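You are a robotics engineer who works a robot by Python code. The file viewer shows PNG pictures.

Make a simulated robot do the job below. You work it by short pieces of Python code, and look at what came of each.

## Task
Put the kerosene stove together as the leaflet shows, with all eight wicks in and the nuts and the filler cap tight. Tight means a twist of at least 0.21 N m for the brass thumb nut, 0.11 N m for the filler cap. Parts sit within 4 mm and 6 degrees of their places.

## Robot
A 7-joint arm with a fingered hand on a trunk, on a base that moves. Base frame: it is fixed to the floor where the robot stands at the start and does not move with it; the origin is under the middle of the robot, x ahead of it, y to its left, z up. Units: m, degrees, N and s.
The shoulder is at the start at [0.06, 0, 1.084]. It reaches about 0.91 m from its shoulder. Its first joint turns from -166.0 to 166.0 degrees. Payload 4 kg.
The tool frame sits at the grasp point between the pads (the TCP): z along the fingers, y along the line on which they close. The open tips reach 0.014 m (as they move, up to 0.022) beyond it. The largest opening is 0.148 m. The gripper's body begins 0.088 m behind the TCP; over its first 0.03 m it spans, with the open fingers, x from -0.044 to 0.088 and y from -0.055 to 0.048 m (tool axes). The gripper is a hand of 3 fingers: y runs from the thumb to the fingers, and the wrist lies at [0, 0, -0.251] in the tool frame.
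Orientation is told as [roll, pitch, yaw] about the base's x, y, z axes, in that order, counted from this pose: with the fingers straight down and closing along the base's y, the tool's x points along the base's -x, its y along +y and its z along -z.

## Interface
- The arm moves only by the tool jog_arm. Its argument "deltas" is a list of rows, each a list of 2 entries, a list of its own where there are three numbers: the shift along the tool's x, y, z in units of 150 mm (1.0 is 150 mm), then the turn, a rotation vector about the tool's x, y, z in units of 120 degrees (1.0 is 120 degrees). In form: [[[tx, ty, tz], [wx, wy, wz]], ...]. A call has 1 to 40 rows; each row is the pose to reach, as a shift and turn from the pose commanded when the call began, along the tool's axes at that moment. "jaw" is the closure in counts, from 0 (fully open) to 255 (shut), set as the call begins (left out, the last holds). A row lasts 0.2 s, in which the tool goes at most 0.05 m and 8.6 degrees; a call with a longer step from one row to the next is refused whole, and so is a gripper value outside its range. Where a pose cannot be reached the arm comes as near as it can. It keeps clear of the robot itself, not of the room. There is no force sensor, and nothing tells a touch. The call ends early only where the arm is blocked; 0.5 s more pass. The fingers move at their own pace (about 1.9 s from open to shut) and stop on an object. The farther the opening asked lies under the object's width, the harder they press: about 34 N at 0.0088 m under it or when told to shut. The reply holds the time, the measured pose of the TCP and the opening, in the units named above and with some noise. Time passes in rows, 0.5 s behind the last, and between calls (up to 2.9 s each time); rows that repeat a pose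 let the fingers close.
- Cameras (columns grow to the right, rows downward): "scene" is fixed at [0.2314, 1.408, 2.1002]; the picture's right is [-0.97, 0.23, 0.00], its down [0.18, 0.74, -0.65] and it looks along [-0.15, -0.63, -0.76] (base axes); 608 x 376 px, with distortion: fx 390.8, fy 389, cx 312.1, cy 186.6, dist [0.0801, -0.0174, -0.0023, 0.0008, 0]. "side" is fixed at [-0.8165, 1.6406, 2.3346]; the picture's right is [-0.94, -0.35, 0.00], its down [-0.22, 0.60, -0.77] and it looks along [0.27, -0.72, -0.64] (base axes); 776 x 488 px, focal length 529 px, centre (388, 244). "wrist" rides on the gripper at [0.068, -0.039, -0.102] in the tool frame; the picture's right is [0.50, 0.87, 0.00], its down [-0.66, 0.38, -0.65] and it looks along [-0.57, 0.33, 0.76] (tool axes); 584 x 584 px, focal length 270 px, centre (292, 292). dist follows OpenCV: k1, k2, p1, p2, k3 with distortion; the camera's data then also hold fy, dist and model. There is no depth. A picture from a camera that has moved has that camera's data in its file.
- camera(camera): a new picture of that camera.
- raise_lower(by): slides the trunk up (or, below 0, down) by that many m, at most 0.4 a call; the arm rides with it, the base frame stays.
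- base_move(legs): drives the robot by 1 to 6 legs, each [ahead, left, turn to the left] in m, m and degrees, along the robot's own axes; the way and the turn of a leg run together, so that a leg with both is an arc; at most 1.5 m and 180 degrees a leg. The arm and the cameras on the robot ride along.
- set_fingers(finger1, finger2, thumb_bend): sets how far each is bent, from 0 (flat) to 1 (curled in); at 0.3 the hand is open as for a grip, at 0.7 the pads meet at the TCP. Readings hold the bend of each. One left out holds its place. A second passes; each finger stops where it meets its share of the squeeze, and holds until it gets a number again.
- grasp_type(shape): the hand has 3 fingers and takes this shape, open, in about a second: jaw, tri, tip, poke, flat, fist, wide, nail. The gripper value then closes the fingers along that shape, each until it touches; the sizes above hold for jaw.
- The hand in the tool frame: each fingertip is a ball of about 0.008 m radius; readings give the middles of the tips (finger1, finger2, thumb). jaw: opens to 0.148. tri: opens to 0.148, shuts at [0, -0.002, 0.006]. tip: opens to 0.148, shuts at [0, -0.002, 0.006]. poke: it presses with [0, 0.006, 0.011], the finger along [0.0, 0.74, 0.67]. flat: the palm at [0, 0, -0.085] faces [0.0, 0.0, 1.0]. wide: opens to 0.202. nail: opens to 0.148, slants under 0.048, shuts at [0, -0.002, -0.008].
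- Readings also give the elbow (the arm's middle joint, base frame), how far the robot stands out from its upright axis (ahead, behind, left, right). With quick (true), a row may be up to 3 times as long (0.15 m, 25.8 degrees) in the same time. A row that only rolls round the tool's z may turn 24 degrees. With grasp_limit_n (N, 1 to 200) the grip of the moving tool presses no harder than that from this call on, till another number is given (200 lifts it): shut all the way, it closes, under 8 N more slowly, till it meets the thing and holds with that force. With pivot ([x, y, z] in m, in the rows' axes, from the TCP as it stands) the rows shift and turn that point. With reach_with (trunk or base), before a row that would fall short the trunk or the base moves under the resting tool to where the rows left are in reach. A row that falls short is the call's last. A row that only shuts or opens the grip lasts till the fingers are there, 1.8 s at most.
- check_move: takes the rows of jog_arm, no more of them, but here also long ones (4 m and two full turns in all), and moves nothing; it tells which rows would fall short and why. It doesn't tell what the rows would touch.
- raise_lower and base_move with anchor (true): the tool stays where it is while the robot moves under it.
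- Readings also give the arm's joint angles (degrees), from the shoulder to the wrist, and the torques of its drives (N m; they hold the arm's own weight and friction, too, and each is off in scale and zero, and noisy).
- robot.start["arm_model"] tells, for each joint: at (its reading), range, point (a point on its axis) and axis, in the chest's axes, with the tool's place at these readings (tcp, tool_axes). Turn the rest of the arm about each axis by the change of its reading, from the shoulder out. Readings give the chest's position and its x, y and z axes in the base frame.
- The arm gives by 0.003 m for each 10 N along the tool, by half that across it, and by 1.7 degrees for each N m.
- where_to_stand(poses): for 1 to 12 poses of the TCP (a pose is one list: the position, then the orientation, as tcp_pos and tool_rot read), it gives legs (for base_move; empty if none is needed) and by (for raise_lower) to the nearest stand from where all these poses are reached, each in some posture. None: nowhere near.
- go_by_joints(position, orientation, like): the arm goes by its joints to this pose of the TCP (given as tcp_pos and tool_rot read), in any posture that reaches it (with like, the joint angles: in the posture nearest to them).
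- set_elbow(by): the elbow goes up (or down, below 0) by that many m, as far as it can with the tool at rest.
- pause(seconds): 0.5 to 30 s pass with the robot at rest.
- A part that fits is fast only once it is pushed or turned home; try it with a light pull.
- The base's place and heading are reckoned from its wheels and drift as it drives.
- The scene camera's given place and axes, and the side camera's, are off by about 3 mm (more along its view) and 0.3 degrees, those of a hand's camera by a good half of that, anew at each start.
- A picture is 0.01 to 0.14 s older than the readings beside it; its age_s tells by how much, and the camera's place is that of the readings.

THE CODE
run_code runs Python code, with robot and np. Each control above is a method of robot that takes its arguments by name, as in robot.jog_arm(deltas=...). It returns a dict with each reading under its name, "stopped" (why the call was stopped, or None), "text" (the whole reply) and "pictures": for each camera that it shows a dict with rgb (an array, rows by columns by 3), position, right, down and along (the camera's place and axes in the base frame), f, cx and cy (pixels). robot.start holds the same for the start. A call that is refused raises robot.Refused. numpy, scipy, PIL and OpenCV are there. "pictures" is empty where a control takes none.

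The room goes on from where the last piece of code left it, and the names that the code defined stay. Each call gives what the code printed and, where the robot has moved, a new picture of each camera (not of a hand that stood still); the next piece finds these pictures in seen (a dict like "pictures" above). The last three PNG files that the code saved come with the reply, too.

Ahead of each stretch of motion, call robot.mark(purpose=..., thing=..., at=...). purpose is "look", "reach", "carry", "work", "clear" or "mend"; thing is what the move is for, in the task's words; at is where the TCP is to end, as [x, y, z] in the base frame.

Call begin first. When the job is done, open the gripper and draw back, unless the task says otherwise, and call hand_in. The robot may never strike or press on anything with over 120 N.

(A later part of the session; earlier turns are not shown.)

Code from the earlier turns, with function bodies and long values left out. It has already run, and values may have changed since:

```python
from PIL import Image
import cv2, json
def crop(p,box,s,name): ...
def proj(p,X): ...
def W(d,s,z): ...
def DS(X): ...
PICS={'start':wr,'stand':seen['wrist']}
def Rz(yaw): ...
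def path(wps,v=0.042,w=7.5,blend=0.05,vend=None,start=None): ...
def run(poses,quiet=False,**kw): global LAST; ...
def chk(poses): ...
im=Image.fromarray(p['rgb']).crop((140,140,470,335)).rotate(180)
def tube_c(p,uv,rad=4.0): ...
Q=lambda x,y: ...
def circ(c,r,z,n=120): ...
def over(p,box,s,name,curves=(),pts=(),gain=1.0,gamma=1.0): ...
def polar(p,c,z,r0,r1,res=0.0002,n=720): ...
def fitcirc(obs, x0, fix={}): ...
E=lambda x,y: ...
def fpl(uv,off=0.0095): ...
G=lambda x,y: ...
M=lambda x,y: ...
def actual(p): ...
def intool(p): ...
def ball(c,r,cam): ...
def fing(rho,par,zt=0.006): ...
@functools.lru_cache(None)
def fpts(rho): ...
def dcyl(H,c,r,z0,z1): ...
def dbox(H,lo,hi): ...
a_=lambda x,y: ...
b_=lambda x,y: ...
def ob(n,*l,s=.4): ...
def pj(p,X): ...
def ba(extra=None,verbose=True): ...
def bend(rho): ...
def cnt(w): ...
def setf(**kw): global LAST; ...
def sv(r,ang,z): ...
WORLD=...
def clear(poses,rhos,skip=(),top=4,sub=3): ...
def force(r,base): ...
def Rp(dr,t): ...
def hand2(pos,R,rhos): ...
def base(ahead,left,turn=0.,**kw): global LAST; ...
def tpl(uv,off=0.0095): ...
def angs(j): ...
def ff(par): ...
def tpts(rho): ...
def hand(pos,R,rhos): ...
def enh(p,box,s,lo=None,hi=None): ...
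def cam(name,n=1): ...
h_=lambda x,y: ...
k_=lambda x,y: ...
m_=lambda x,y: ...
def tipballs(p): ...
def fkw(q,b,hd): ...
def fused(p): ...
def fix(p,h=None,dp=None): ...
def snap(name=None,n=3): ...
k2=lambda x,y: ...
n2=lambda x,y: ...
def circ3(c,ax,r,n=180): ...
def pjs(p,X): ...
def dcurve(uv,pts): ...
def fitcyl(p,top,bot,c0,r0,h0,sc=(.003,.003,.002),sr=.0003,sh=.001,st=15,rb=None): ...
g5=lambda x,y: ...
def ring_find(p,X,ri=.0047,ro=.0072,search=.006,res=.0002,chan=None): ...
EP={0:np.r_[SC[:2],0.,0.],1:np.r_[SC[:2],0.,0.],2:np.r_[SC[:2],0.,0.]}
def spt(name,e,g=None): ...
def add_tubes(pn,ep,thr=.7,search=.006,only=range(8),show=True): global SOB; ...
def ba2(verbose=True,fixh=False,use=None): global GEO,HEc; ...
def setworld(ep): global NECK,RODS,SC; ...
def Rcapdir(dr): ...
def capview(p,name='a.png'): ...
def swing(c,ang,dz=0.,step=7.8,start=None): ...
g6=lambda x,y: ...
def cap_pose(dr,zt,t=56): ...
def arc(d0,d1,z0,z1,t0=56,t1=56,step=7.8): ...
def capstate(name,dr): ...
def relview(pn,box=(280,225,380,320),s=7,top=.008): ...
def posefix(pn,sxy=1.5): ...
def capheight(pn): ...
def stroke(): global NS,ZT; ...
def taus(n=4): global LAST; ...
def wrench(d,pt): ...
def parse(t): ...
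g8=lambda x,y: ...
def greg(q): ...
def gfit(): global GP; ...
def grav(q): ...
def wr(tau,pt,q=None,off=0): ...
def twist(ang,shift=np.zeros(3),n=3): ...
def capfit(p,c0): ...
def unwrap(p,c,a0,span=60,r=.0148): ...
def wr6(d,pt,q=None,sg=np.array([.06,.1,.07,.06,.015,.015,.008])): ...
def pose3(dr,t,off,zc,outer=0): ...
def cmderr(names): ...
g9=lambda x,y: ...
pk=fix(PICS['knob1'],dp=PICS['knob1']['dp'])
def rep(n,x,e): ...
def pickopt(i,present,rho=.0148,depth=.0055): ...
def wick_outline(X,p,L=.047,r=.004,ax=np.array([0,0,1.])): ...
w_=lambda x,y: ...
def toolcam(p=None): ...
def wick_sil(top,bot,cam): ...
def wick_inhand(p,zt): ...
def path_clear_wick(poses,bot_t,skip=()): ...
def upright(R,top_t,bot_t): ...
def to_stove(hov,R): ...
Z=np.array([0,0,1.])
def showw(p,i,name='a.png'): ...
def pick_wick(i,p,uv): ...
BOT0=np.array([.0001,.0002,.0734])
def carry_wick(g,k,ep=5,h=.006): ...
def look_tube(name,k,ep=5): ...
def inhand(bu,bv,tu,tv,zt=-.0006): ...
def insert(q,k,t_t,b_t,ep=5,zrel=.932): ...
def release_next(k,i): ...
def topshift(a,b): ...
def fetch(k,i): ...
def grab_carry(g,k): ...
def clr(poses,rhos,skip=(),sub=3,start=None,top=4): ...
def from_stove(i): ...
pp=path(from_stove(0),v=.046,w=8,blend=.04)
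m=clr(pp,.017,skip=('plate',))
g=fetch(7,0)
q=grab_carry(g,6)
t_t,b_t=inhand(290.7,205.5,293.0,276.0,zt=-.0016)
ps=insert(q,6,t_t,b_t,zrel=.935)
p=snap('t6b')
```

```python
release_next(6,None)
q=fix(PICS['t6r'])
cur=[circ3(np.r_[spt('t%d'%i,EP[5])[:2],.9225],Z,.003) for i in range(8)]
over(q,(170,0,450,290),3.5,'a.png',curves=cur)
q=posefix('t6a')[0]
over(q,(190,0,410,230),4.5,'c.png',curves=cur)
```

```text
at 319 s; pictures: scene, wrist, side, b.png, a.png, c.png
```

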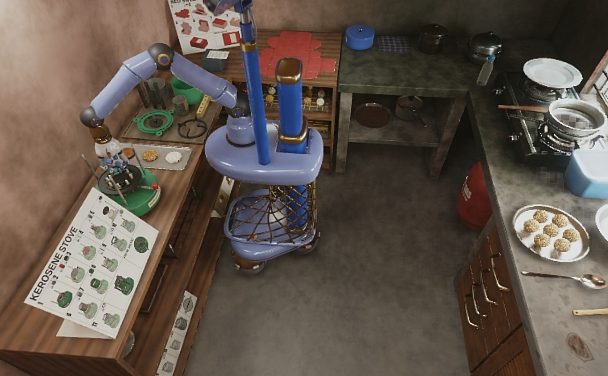

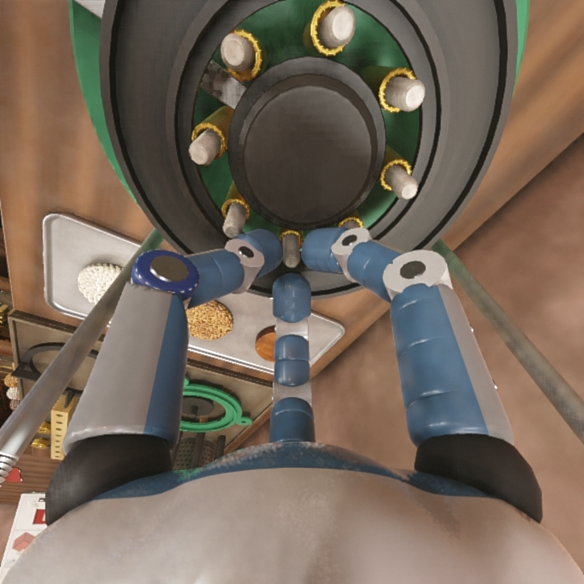

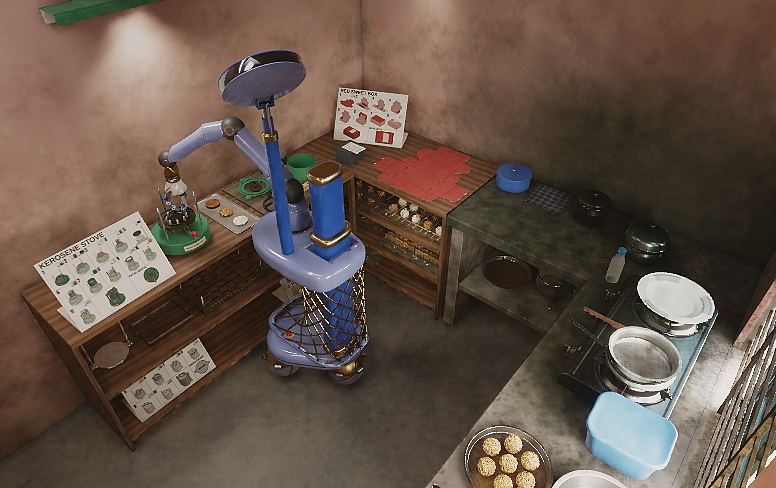

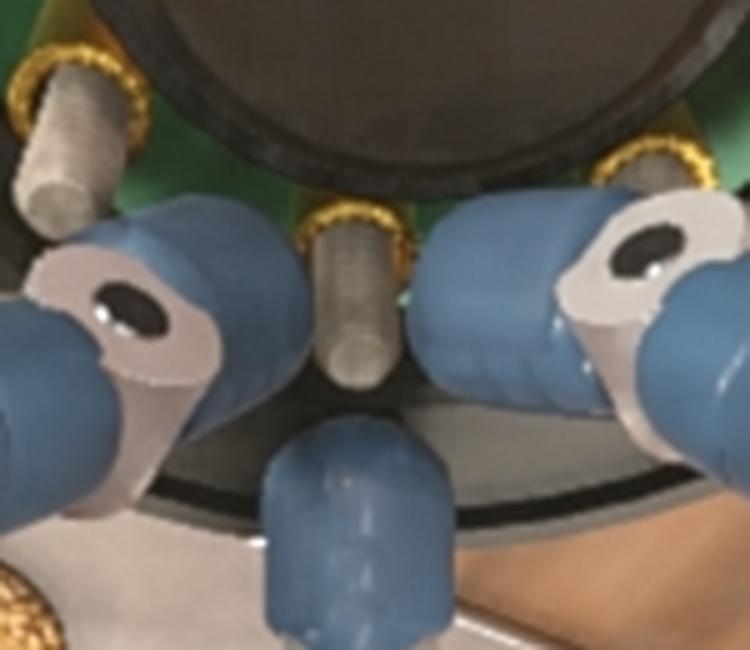

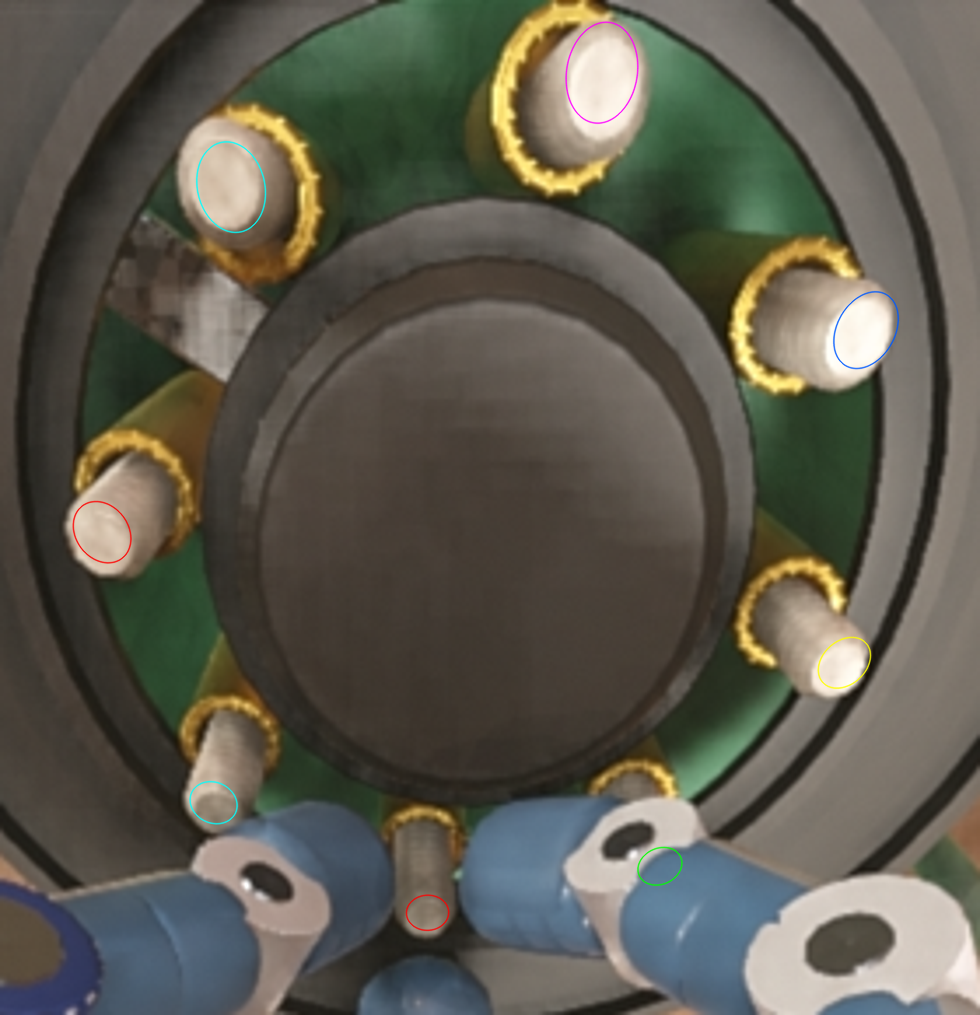

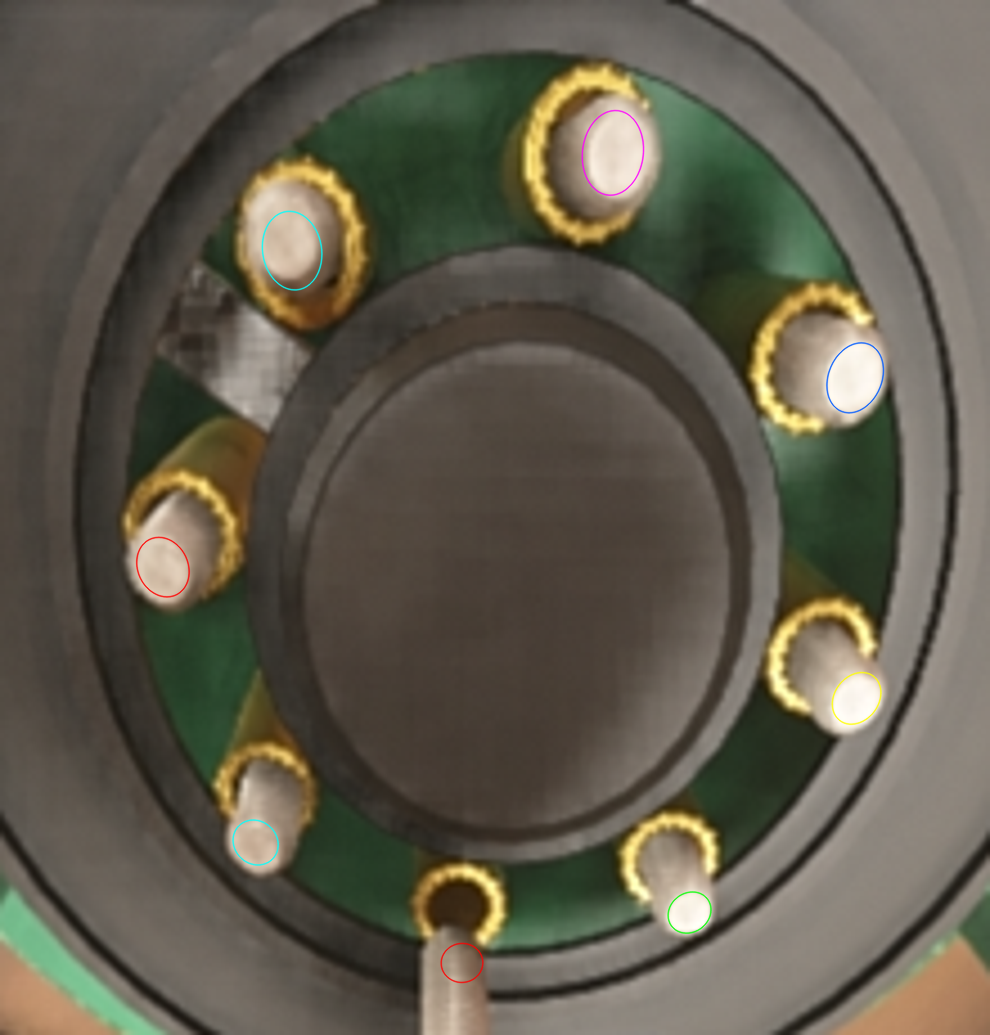

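```python
from scipy.ndimage import map_coordinates, gaussian_filter
def fingermask(p):
    im=p['rgb'].astype(float); m=(im[...,2]>im[...,0]+12)
    m=cv2.dilate(m.astype(np.uint8),np.ones((9,9),np.uint8))>0
    return m
def rzmap(pics,cs,rs,zs,na=120,sig=.6):
    acc=np.zeros((len(zs),len(rs))); a=np.linspace(0,2*np.pi,na,endpoint=False); n=0
    for p,c in zip(pics,cs):
        g=gaussian_filter(np.log(p['rgbf'].mean(2)+15),sig); gy,gx=np.gradient(g); m=fingermask(p); m[430:]=True
        for iz,z in enumerate(zs):
            X=np.stack([c[0]+rs[:,None]*np.cos(a),c[1]+rs[:,None]*np.sin(a),np.full((len(rs),na),z)],-1)
            uv=(pjs(p,X.reshape(-1,3))-.5).reshape(len(rs),na,2)
            t=np.roll(uv,-1,1)-np.roll(uv,1,1); nn=np.stack([t[...,1],-t[...,0]],-1); nn/=np.linalg.norm(nn,axis=-1,keepdims=True)
            co=[uv[...,1],uv[...,0]]
            v=np.abs(map_coordinates(gx,co,order=1)*nn[...,0]+map_coordinates(gy,co,order=1)*nn[...,1])
            ok=~(map_coordinates(m.astype(float),co,order=0,cval=1)>0)
            acc[iz]+=(np.minimum(v,.08)*ok).sum(1)/np.maximum(ok.sum(1),30)
        n+=1
    return acc/n
pics=[];cs=[]
for n in ['t4a','t4b','t4c','t3a','t2a','t5a','t6a','t7a','t0a','t1a']:
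    pics.append(posefix(n)[0]); cs.append(EP[5][:2])
for n,ep in [('stove1',0),('stove2',0),('knob5',0),('neck1',2),('neck2',2)]:
    pics.append(posefix(n)[0]); cs.append(EP[ep][:2])
rs=np.arange(.022,.090,.0002); zs=np.arange(.890,.922,.0004)
M=rzmap(pics,cs,rs,zs)
im=cv2.applyColorMap(np.clip((M[::-1]-M.min())/(M.max()-M.min())*255,0,255).astype(np.uint8),cv2.COLORMAP_TURBO)[...,::-1]
Image.fromarray(np.ascontiguousarray(im)).resize((len(rs)*4,len(zs)*8),Image.BICUBIC).save('a.png')
from scipy.ndimage import maximum_filter
pk=np.argwhere((M==maximum_filter(M,(7,7))))
for i,j in sorted(pk.tolist(),key=lambda x:x[1]):
    if M[i,j]>.6*M.max(): print(round(rs[j],4),round(zs[i],4),round(M[i,j],3))
```

```text
Traceback (most recent call last):
  File "code127", line 26, in <module>
    M=rzmap(pics,cs,rs,zs)
  File "code127", line 9, in rzmap
    g=gaussian_filter(np.log(p['rgbf'].mean(2)+15),sig); gy,gx=np.gradient(g); m=fingermask(p); m[430:]=True
                             ~^^^^^^^^
KeyError: 'rgbf'
at 319 s; pictures: none, as the robot has not moved
```

```python
for q in pics:
    if 'rgbf' not in q: q['rgbf']=q['rgb'].astype(np.float32)
M=rzmap(pics,cs,rs,zs)
im=cv2.applyColorMap(np.clip((M[::-1]-M.min())/(M.max()-M.min())*255,0,255).astype(np.uint8),cv2.COLORMAP_TURBO)[...,::-1]
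Image.fromarray(np.ascontiguousarray(im)).resize((len(rs)*4,len(zs)*8),Image.BICUBIC).save('a.png')
from scipy.ndimage import maximum_filter
pk=np.argwhere((M==maximum_filter(M,(7,7))))
for i,j in sorted(pk.tolist(),key=lambda x:x[1]):
    if M[i,j]>.55*M.max(): print(round(rs[j],4),round(zs[i],4),round(M[i,j],3))
crop(PICS['t4a'],(90,30,380,290),4,'b.png')
```

```text
0.0266 0.9116 0.068
0.03 0.9096 0.064
0.0308 0.9048 0.059
0.031 0.9136 0.056
0.0324 0.9112 0.056
0.034 0.912 0.054
0.034 0.9168 0.052
0.035 0.9128 0.054
0.0354 0.8984 0.053
0.0354 0.904 0.066
0.0354 0.9168 0.051
0.0364 0.908 0.059
0.0366 0.918 0.05
0.037 0.896 0.05
0.0384 0.9192 0.052
0.0388 0.9148 0.054
0.0394 0.9216 0.053
0.0404 0.9168 0.052
0.041 0.8984 0.04
0.0414 0.89 0.043
0.042 0.8972 0.04
0.0436 0.9096 0.045
0.0442 0.9136 0.047
0.045 0.9132 0.047
0.045 0.9168 0.046
0.0476 0.9196 0.051
0.0484 0.912 0.052
0.0484 0.918 0.051
0.0498 0.9116 0.052
0.05 0.904 0.07
0.0502 0.9148 0.052
0.0516 0.9108 0.053
0.0524 0.914 0.055
0.0536 0.894 0.045
0.0552 0.9048 0.06
0.0556 0.9092 0.064
0.0572 0.9024 0.06
0.0578 0.906 0.051
0.0782 0.9044 0.067
0.0786 0.9084 0.065
0.0802 0.902 0.056
0.0818 0.9008 0.06
0.0818 0.9084 0.057
0.089 0.8924 0.04
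0.0892 0.89 0.04
at 319 s; pictures: a.png, b.png
```

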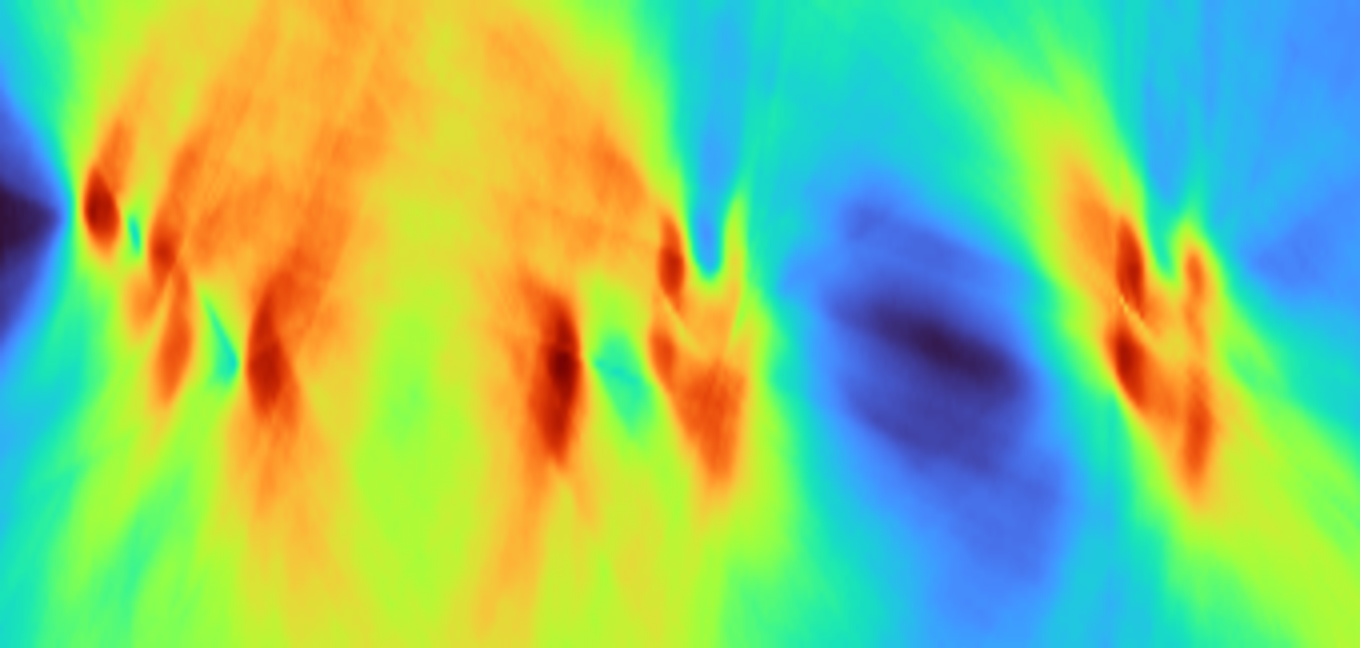

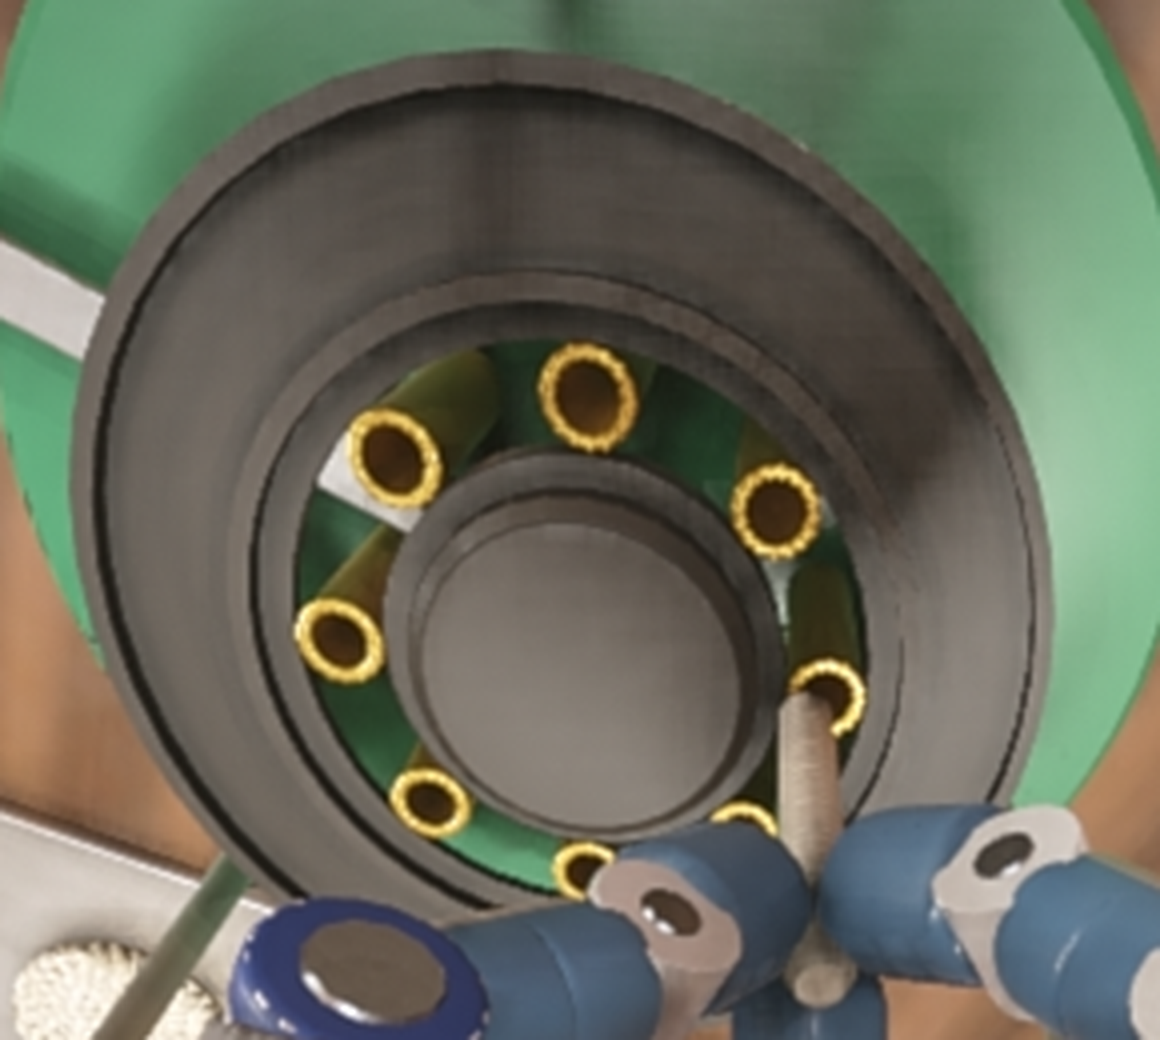

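```python
print([n for n in PICS if n[0]=='w'])
I_=WORLD['inner']; c=np.array([I_[0][0],I_[0][1],0])
ims=[]
for n,box in [('w8a',(350,150,530,330)),('w8b',(370,175,584,365)),('w5a',(410,0,584,200)),('w6a',(340,190,500,350))]:
    q=fix(PICS[n]); im=over(q,box,3.5,None,curves=[circ3(c+[0,0,.873],Z,.0335),circ3(c+[0,0,.787],Z,.0335)])
    pad=np.zeros((700,750,3),np.uint8); pad[:im.shape[0],:im.shape[1]]=im[:700,:750]; ims.append(pad)
Image.fromarray(np.vstack([np.hstack(ims[:2]),np.hstack(ims[2:])])).save('a.png')
```

```text
['w7a', 'w7b', 'w7c', 'w7d', 'w8a', 'w8b', 'w6a', 'w3a', 'w3b', 'w4a', 'w5a', 'w2a', 'w1a']
at 319 s; pictures: a.png
```

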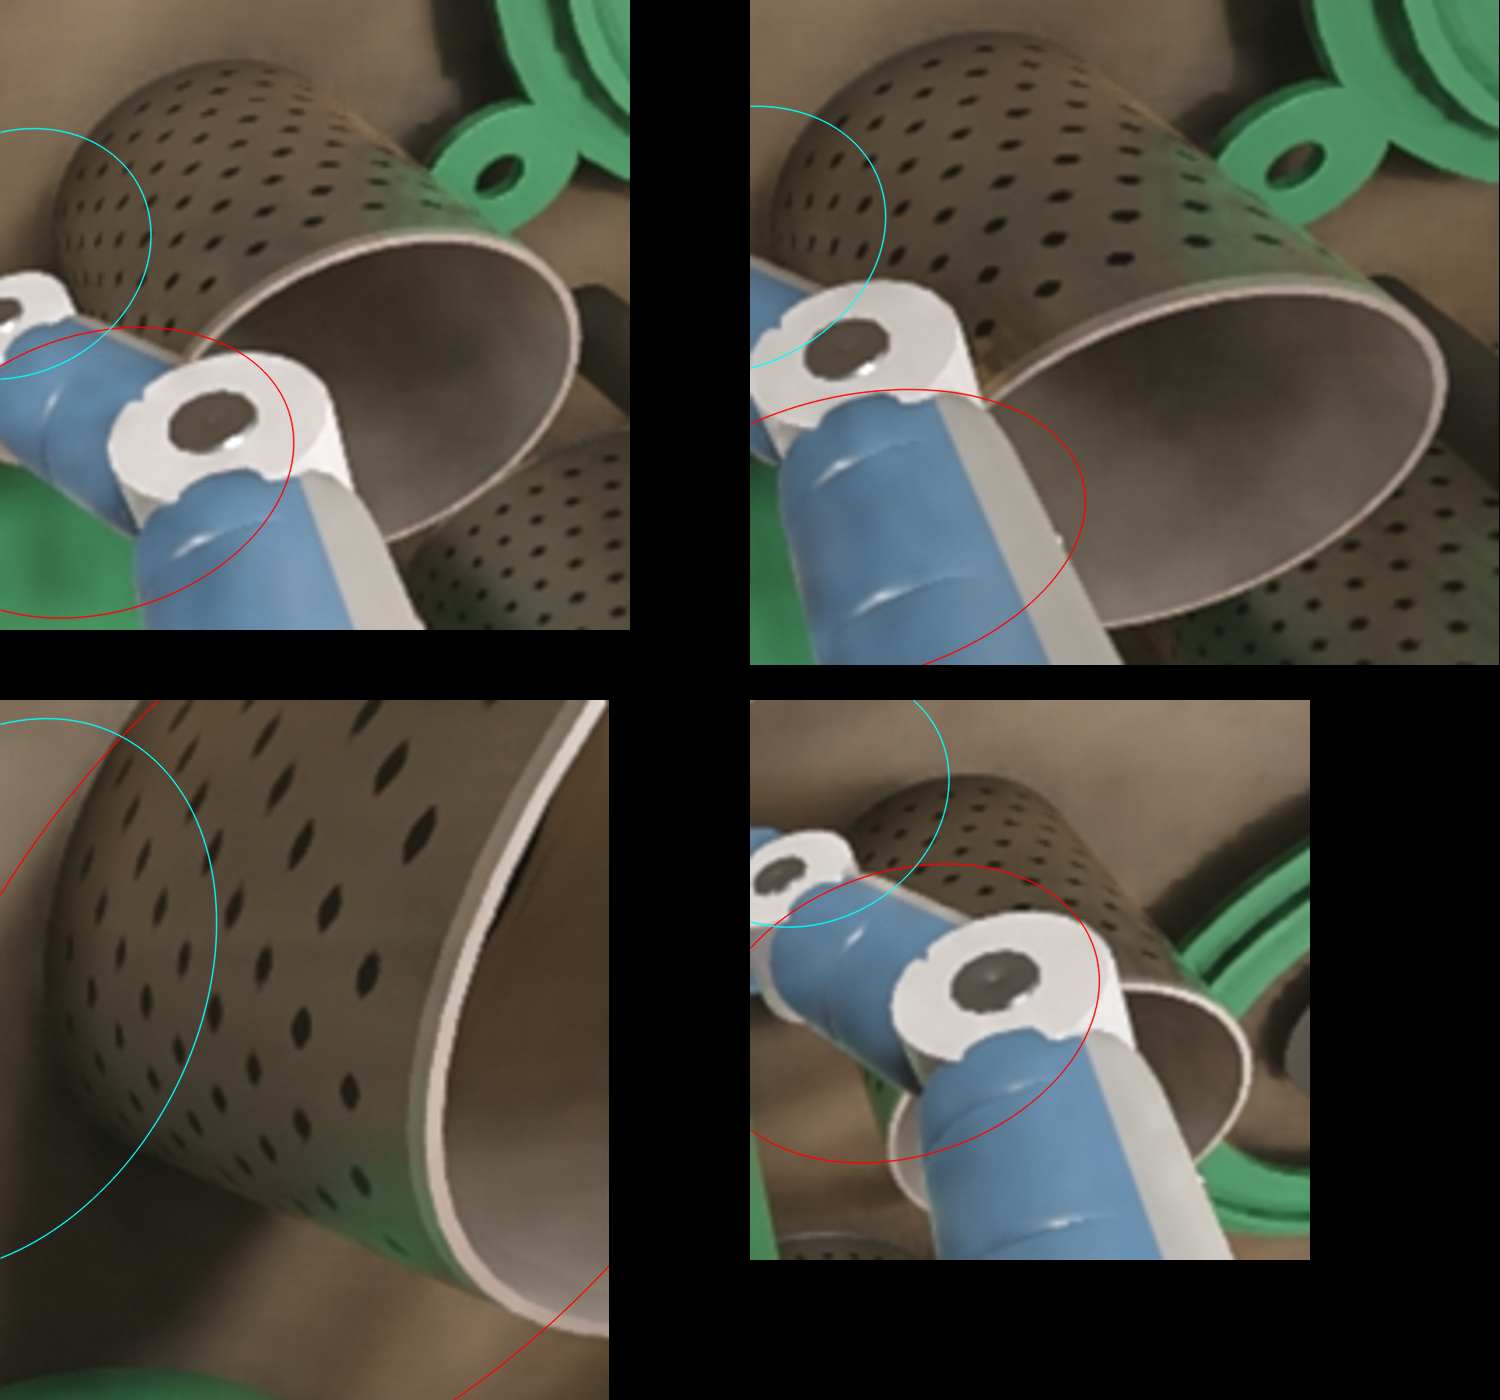

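```python
oa=np.array([(230,328),(300,271),(370,243),(440,237),(520,252),(566,293),(577,345),(556,412),(500,476),(440,519),(400,538)])/3.5+[350,150]
ob=(np.array([(1000,402),(1080,346),(1180,306),(1280,288),(1370,298),(1425,335),(1441,385),(1420,453),(1350,530),(1250,588),(1130,622)])-[750,0])/3.5+[370,175]
oc=(np.array([(595,710),(520,840),(465,970),(437,1080),(437,1180),(470,1265),(540,1318)])-[0,700])/3.5+[410,0]
od=(np.array([(1130,987),(1190,994),(1235,1027),(1248,1072),(1235,1120),(1205,1160),(900,1110),(892,1150),(905,1190)])-[750,700])/3.5+[340,190]
obs=[(fix(PICS[n]),o) for n,o in zip(['w8a','w8b','w5a','w6a'],[oa,ob,oc,od])]
x,res=fitcirc(obs,[*W(.58,-.18,0)[:2],.0335,.873]); print(DS([x[0],x[1],0]),x[2:],res)
XI=x
print(list(PICS)[:25])
ims=[]
for n in ['scene','side']:
    a=robot.start['pictures'][n]; b,_=cam(n,2)
    u=pjs(a,[np.array([x[0],x[1],.85])])[0]; box=(int(u[0])-50,int(u[1])-40,int(u[0])+50,int(u[1])+50)
    cv_=[circ3(np.array([x[0],x[1],x[3]]),Z,x[2]),circ3(np.array([x[0],x[1],.787]),Z,x[2])]
    ims.append(np.hstack([over(a,box,6,None,curves=cv_,gamma=.7),over(b,box,6,None,curves=cv_,gamma=.7)]))
Image.fromarray(np.vstack(ims)).save('a.png')
```

```text
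[ 0.5801 -0.166   0.    ] [0.0327 0.8738] [-1.7 -0.1  0.2 -0.3  0.1  0.3  0.3  0.6  0.3  0.6  0.6 -1.  -0.3 -0.1  0.2  0.1 -0.2 -0.6 -0.6 -0.2 -0.3 -1.1 -0.   0.2  0.4  0.7  0.7  0.8  0.7
  0.5  0.9  0.4 -0.1 -0.   0.4 -0.4 -0.9 -1. ]
['start', 'stand', 'mat1', 'stove1', 'leaf', 'stove2', 'knob1', 'knob2', 'knob3', 'knob4', 'knob5', 'knob6', 'knob7', 'knob8', 'knob9', 'thumb80', 'cap1', 'cap2', 'cap3', 'cap4', 'cap5', 'neck1', 'neck2', 'neck3', 'neck4']
at 319 s; pictures: a.png
```

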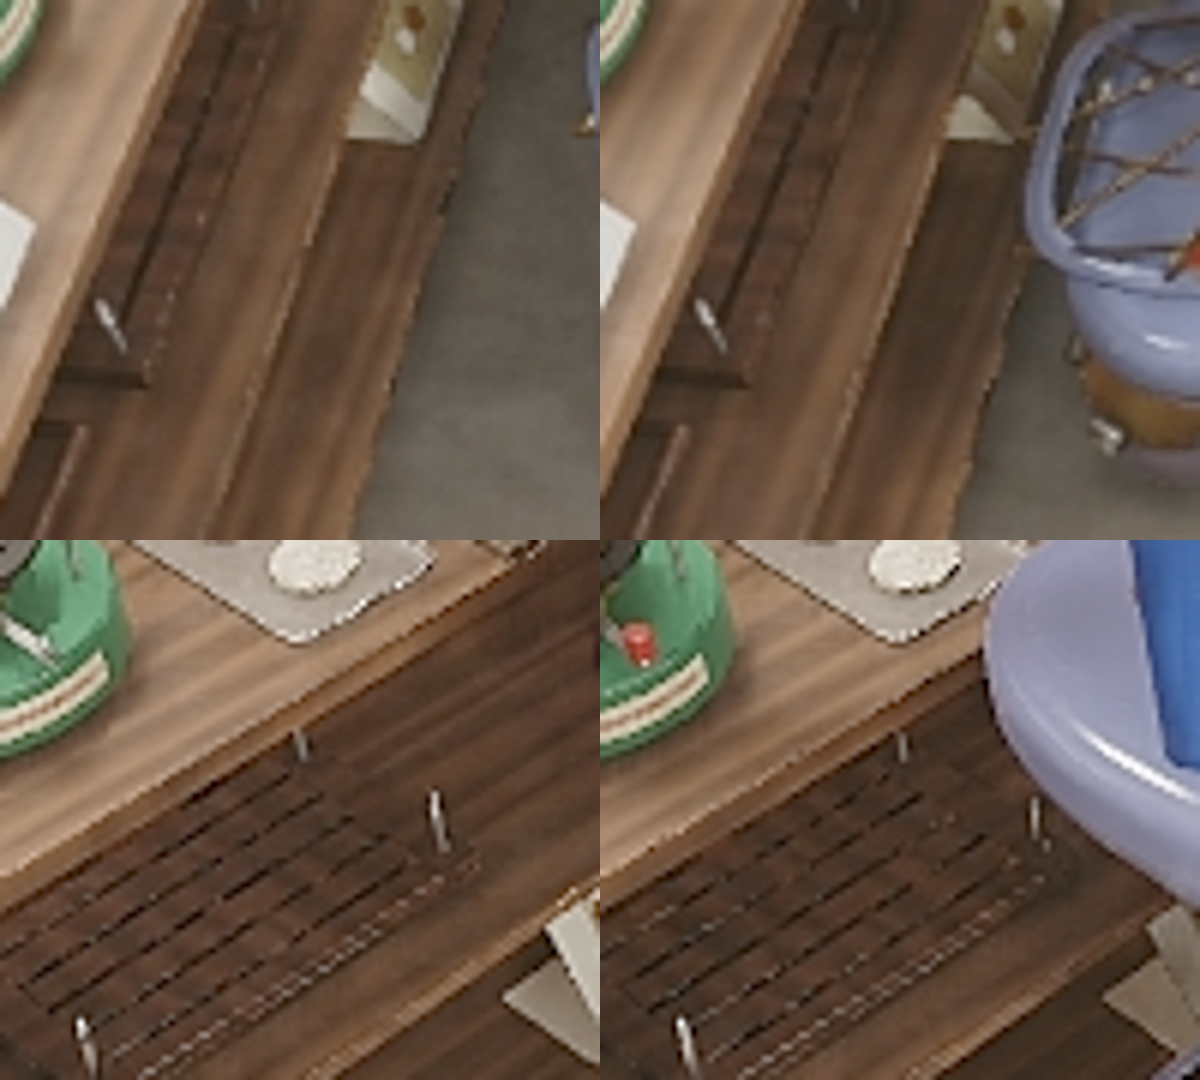

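```python
ims=[]
for n in ['scene','side']:
    a=robot.start['pictures'][n]; b,_=cam(n,2)
    u=proj(a,np.array([[x[0],x[1],.85]]))[0]; box=(int(u[0])-50,int(u[1])-40,int(u[0])+50,int(u[1])+50)
    cv_=[circ3(np.array([x[0],x[1],x[3]]),Z,x[2])]
    ims.append(np.hstack([over(a,box,6,None,curves=cv_,gamma=.7),over(b,box,6,None,curves=cv_,gamma=.7)]))
Image.fromarray(np.vstack(ims)).save('a.png')
ims=[]
for n in ['stand','mat1','cap1','w7a']:
    q=fix(PICS[n]); ims.append(over(q,(0,0,584,460),1.3,None,curves=cv_))
Image.fromarray(np.vstack([np.hstack(ims[:2]),np.hstack(ims[2:])])).save('b.png')
```

```text
at 319 s; pictures: a.png, b.png
```

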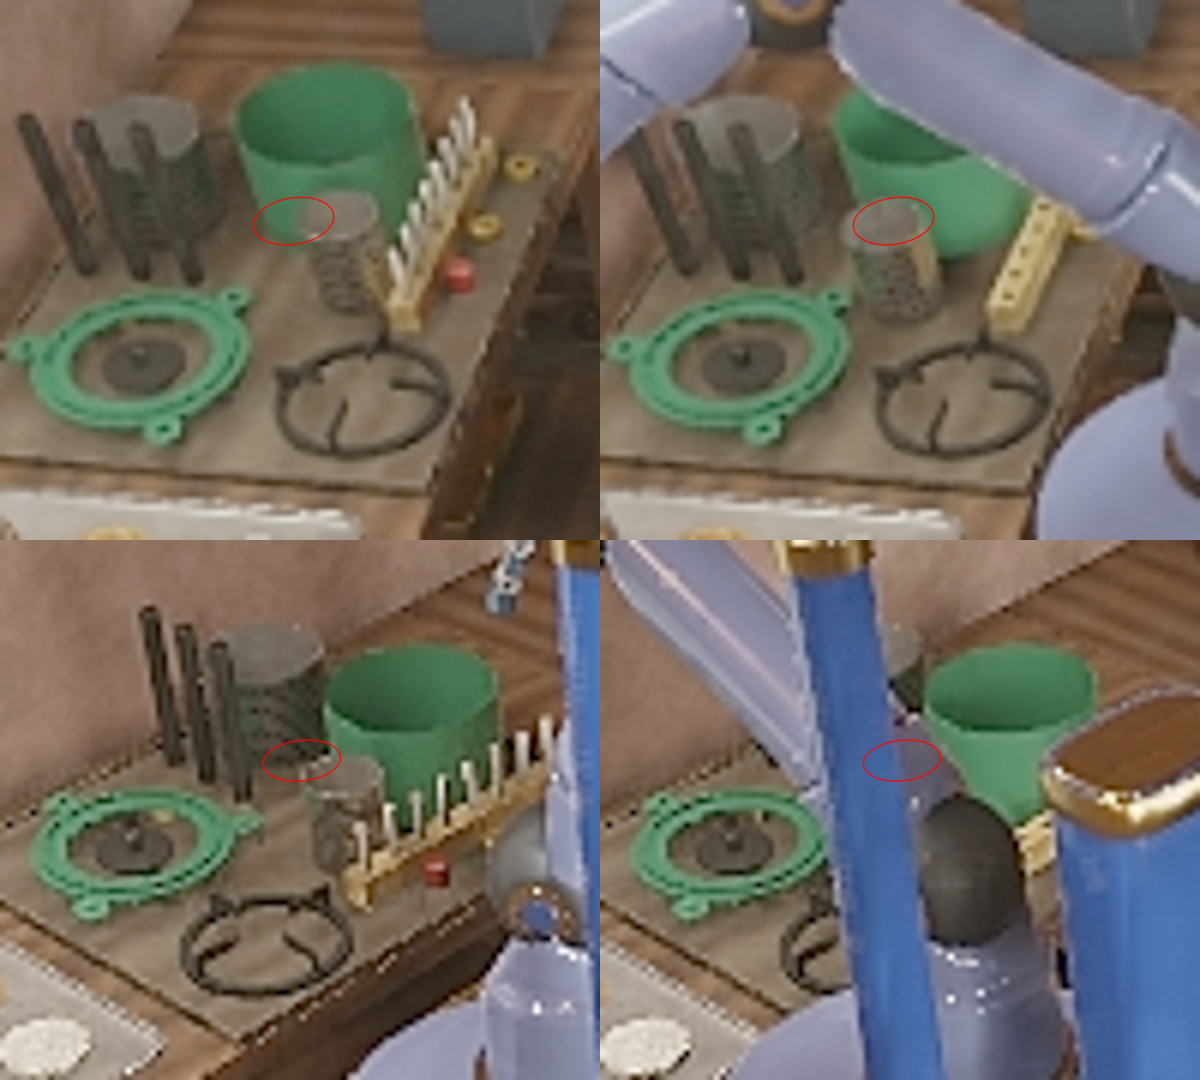

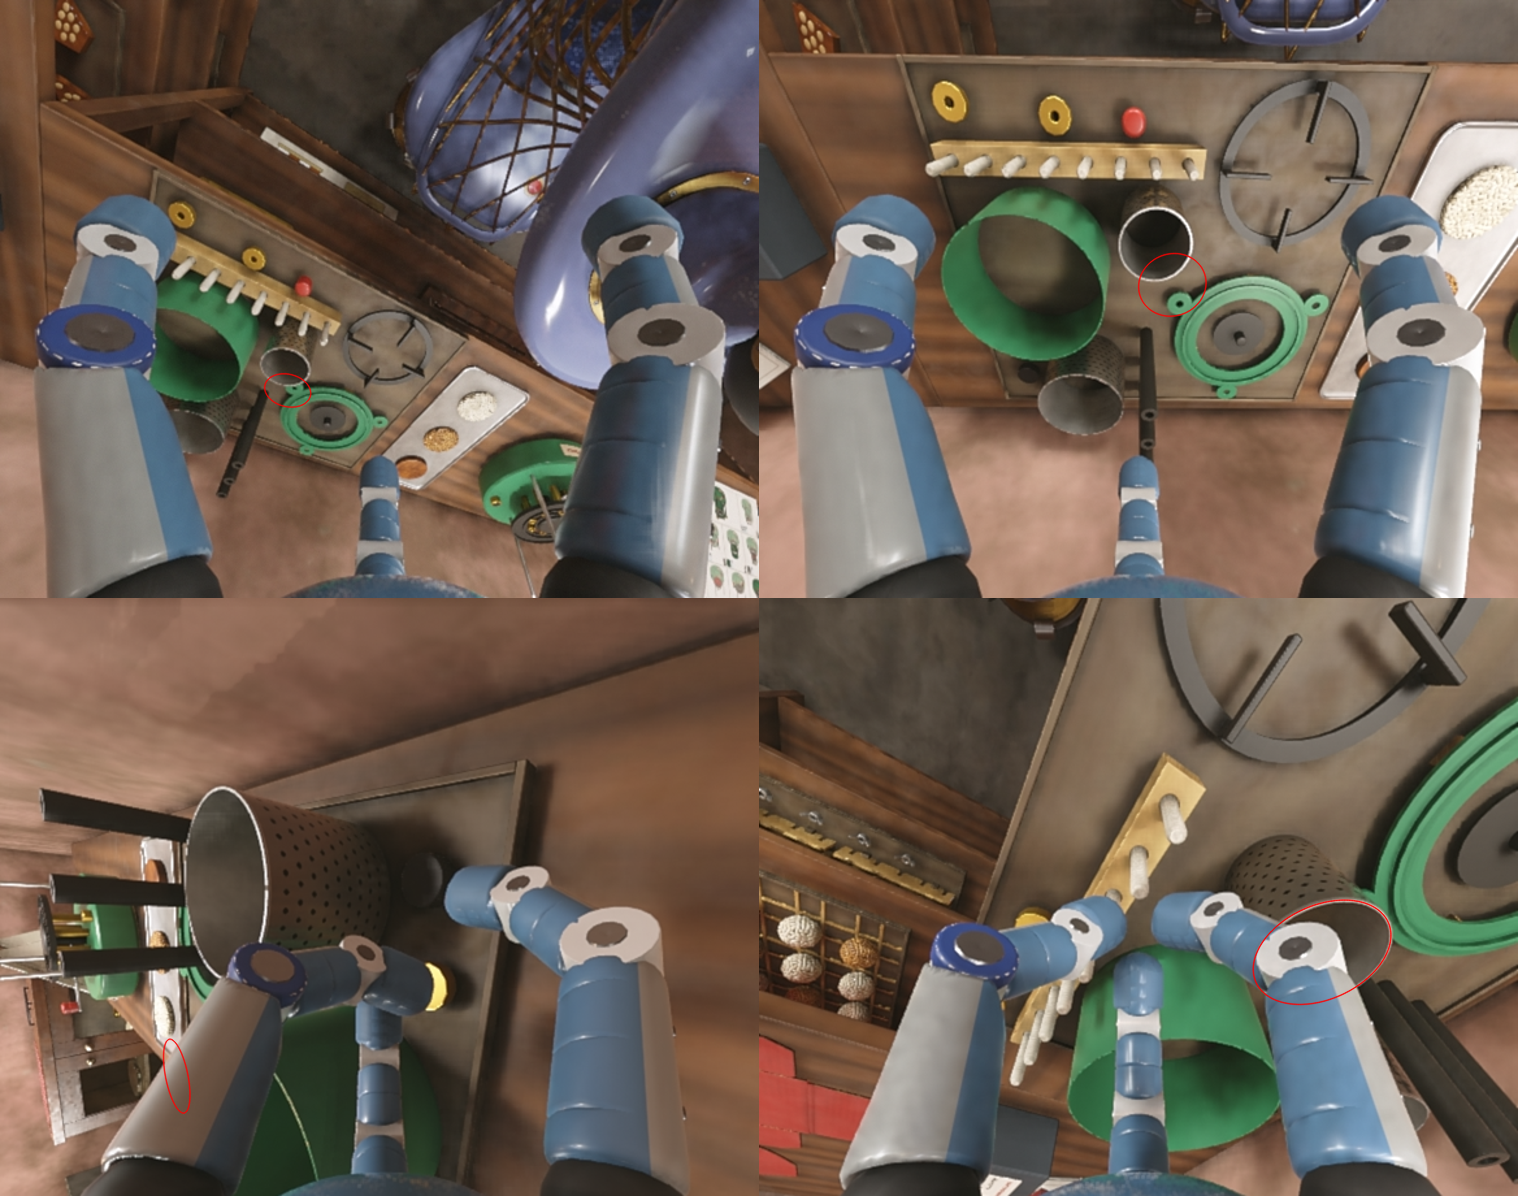

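```python
ims=[]
old=[circ3(W(.542,-.184,.873),Z,.0327)]
for n in ['knob1','knob2','knob3','knob4','cap4','cap5']:
    q=fix(PICS[n]); ims.append(over(q,(0,0,584,460),.9,None,curves=cv_+old)); print(n,DS(q['tcp']).round(3))
Image.fromarray(np.vstack([np.hstack(ims[:3]),np.hstack(ims[3:])])).save('b.png')
```

```text
knob1 [ 0.453 -0.204  0.894]
knob2 [ 0.447 -0.206  0.825]
knob3 [ 0.446 -0.204  0.808]
knob4 [ 0.447 -0.205  0.808]
cap4 [ 0.758 -0.354  0.812]
cap5 [ 0.751 -0.362  0.89 ]
at 319 s; pictures: b.png
```

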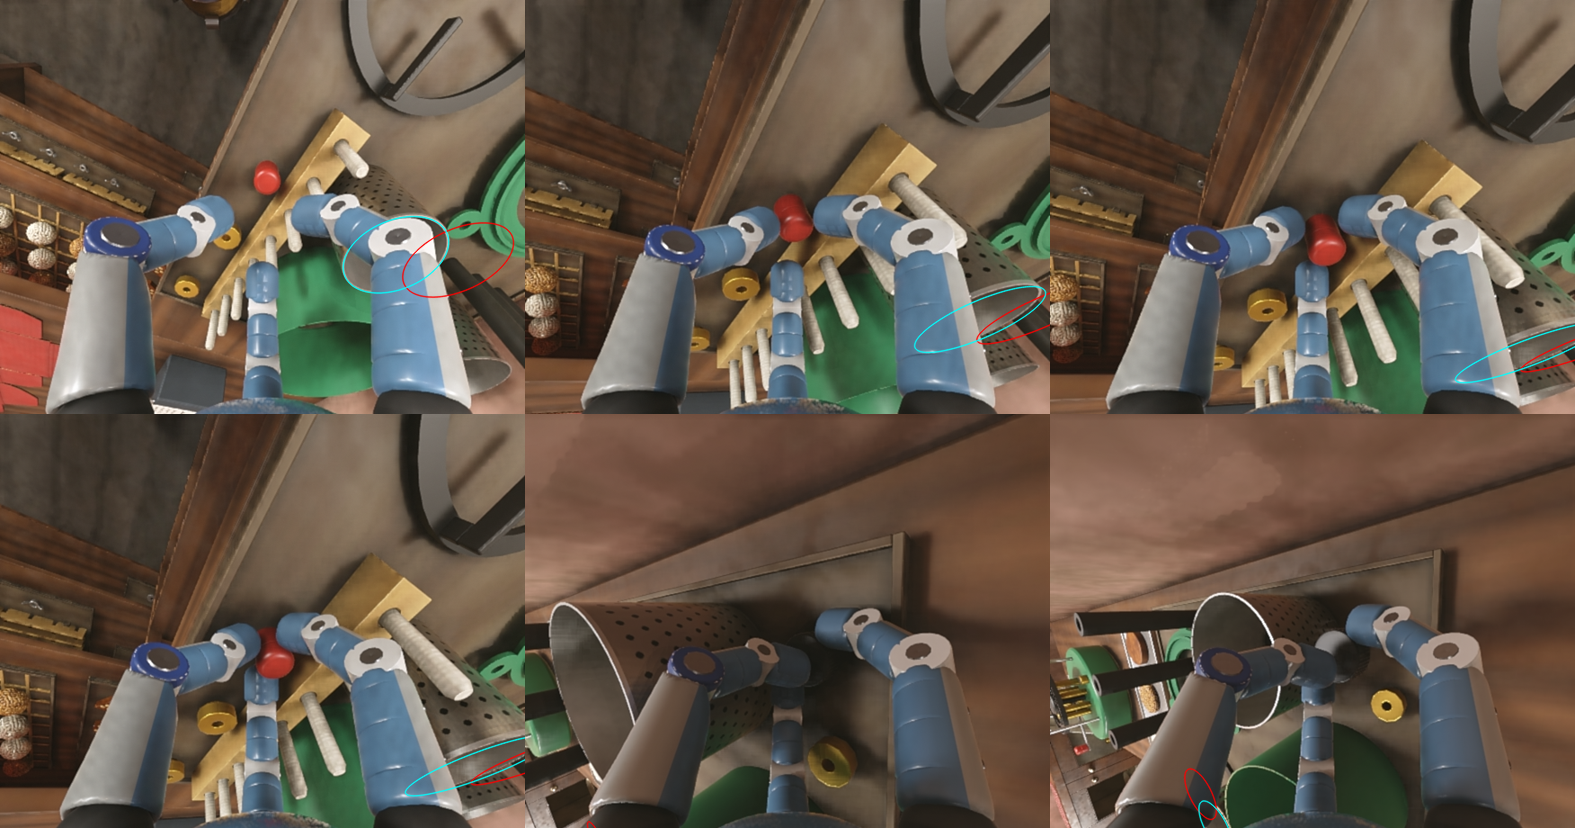

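```python
ims=[];names=[]
for n in list(PICS)[10:]:
    if n[0] in 'wt' and n!='thumb80': continue
    q=fix(PICS[n]); u=pjs(q,[W(.56,-.175,.85)])[0]; dz=(W(.56,-.175,.85)-q['position'])@q['along']
    if dz>0 and 10<u[0]<574 and 10<u[1]<470:
        box=(int(u[0])-40,int(u[1])-40,int(u[0])+40,int(u[1])+40)
        im=over(q,box,3,None,curves=cv_+old,gamma=.75); cv2.putText(im,n,(3,15),0,.55,(255,255,0),1); ims.append(im); names.append(n)
print(names)
ims=ims[:18]+ims[-6:]
Image.fromarray(np.vstack([np.hstack(ims[i:i+6]) for i in range(0,len(ims)//6*6,6)])).save('b.png')
```

```text
['knob5', 'knob9', 'thumb80', 'cap1', 'cap5']
at 319 s; pictures: b.png
```

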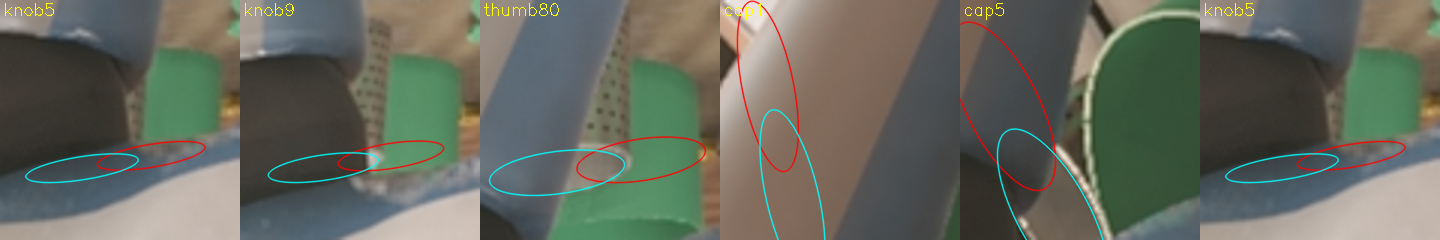

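```python
AM=robot.start['arm_model']; print(AM)
WORLD['inner']=(np.array([XI[0],XI[1],0]),.0337,.787,.874)
for nm,X in [('outer',W(.743,-.271,.865)),('sp1',W(.794,-.192,.935)),('n3',W(.693,-.368,.80)),('rodA',W(.728,.407,1.19)),('rodB',W(.587,.5,1.19))]:
    print(nm); chk([(X,Rz(-110))])
```

```text
{'at': [-3.45, -25.22, -55.27, 112.12, -20.64, 83.35, -136.58], 'range': [[-164.0, 164.0], [-84.0, 118.0], [-147.0, 147.0], [2.0, 147.0], [-164.0, 164.0], [-115.0, 115.0], [-172.0, 172.0]], 'point': [[0.0601, 0.0, -0.1617], [0.0601, 0.0, 0.0002], [0.0171, -0.0026, 0.0915], [-0.0625, -0.0375, 0.3136], [0.0015, -0.1239, 0.3355], [0.1516, -0.2825, 0.3101], [0.1516, -0.2825, 0.2401]], 'axis': [[-0.0001, 0.0, -1.0], [-0.0602, 0.9982, 0.0], [-0.4253, -0.0257, 0.9047], [0.7079, 0.6134, 0.3502], [0.6826, -0.7216, -0.1158], [0.7265, 0.6872, 0.0], [-0.0001, 0.0001, -1.0]], 'slides': [False, False, False, False, False, False, False], 'tcp': [0.1516, -0.2825, 0.0594], 'tool_axes': [[-1.0, 0.0002, 0.0001], [0.0002, 1.0, 0.0001], [-0.0001, 0.0001, -1.0]]}
outer
would fall short: row 1 (row 1: the arm is stretched; short by 0.005 m and 0.0 degrees; no clear posture reaches the last pose from here; it does with the base 0.1 m ahead and 0.0 to the left; it does with the tool turned by [-5.0, -14.0, 0.0] degrees about the base axes; with reach_with the robot looks for a place from which the rows are in reach)
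fingertips at the last pose, as now bent (base frame): [[0.626, -0.487, 0.86], [0.618, -0.51, 0.858], [0.603, -0.491, 0.859]]
sp1
would fall short: row 1 (row 1: the arm is stretched; short by 0.023 m and 0.0 degrees; no clear posture reaches the last pose from here; it does with the base 0.1 m ahead and 0.0 to the left; it does with the tool turned by [-10.0, -28.0, 0.0] degrees about the base axes; with reach_with the robot looks for a place from which the rows are in reach)
fingertips at the last pose, as now bent (base frame): [[0.7, -0.429, 0.93], [0.692, -0.452, 0.929], [0.676, -0.433, 0.929]]
n3
would fall short: row 1 (row 1: the arm is stretched; short by 0.032 m and 0.0 degrees; no clear posture reaches the last pose from here; it does with the base 0.071 m ahead and -0.071 to the left; it does with the tool turned by [-10.0, -28.0, 0.0] degrees about the base axes; with reach_with the robot looks for a place from which the rows are in reach)
fingertips at the last pose, as now bent (base frame): [[0.548, -0.562, 0.794], [0.539, -0.586, 0.793], [0.524, -0.567, 0.793]]
rodA
would fall short: row 1 (row 1: the arm is stretched; short by 0.068 m and 0.0 degrees; no clear posture reaches the last pose from here; it does with the base 0.2 m ahead and 0.0 to the left; it does with the tool turned by [13.0, -27.0, 0.0] degrees about the base axes; with reach_with the robot looks for a place from which the rows are in reach)
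fingertips at the last pose, as now bent (base frame): [[0.831, 0.159, 1.186], [0.823, 0.136, 1.184], [0.807, 0.155, 1.185]]
rodB
every row is in reach
fingertips at the last pose, as now bent (base frame): [[0.728, 0.293, 1.186], [0.719, 0.269, 1.185], [0.704, 0.289, 1.185]]
at 319 s; pictures: scene, wrist, side
```

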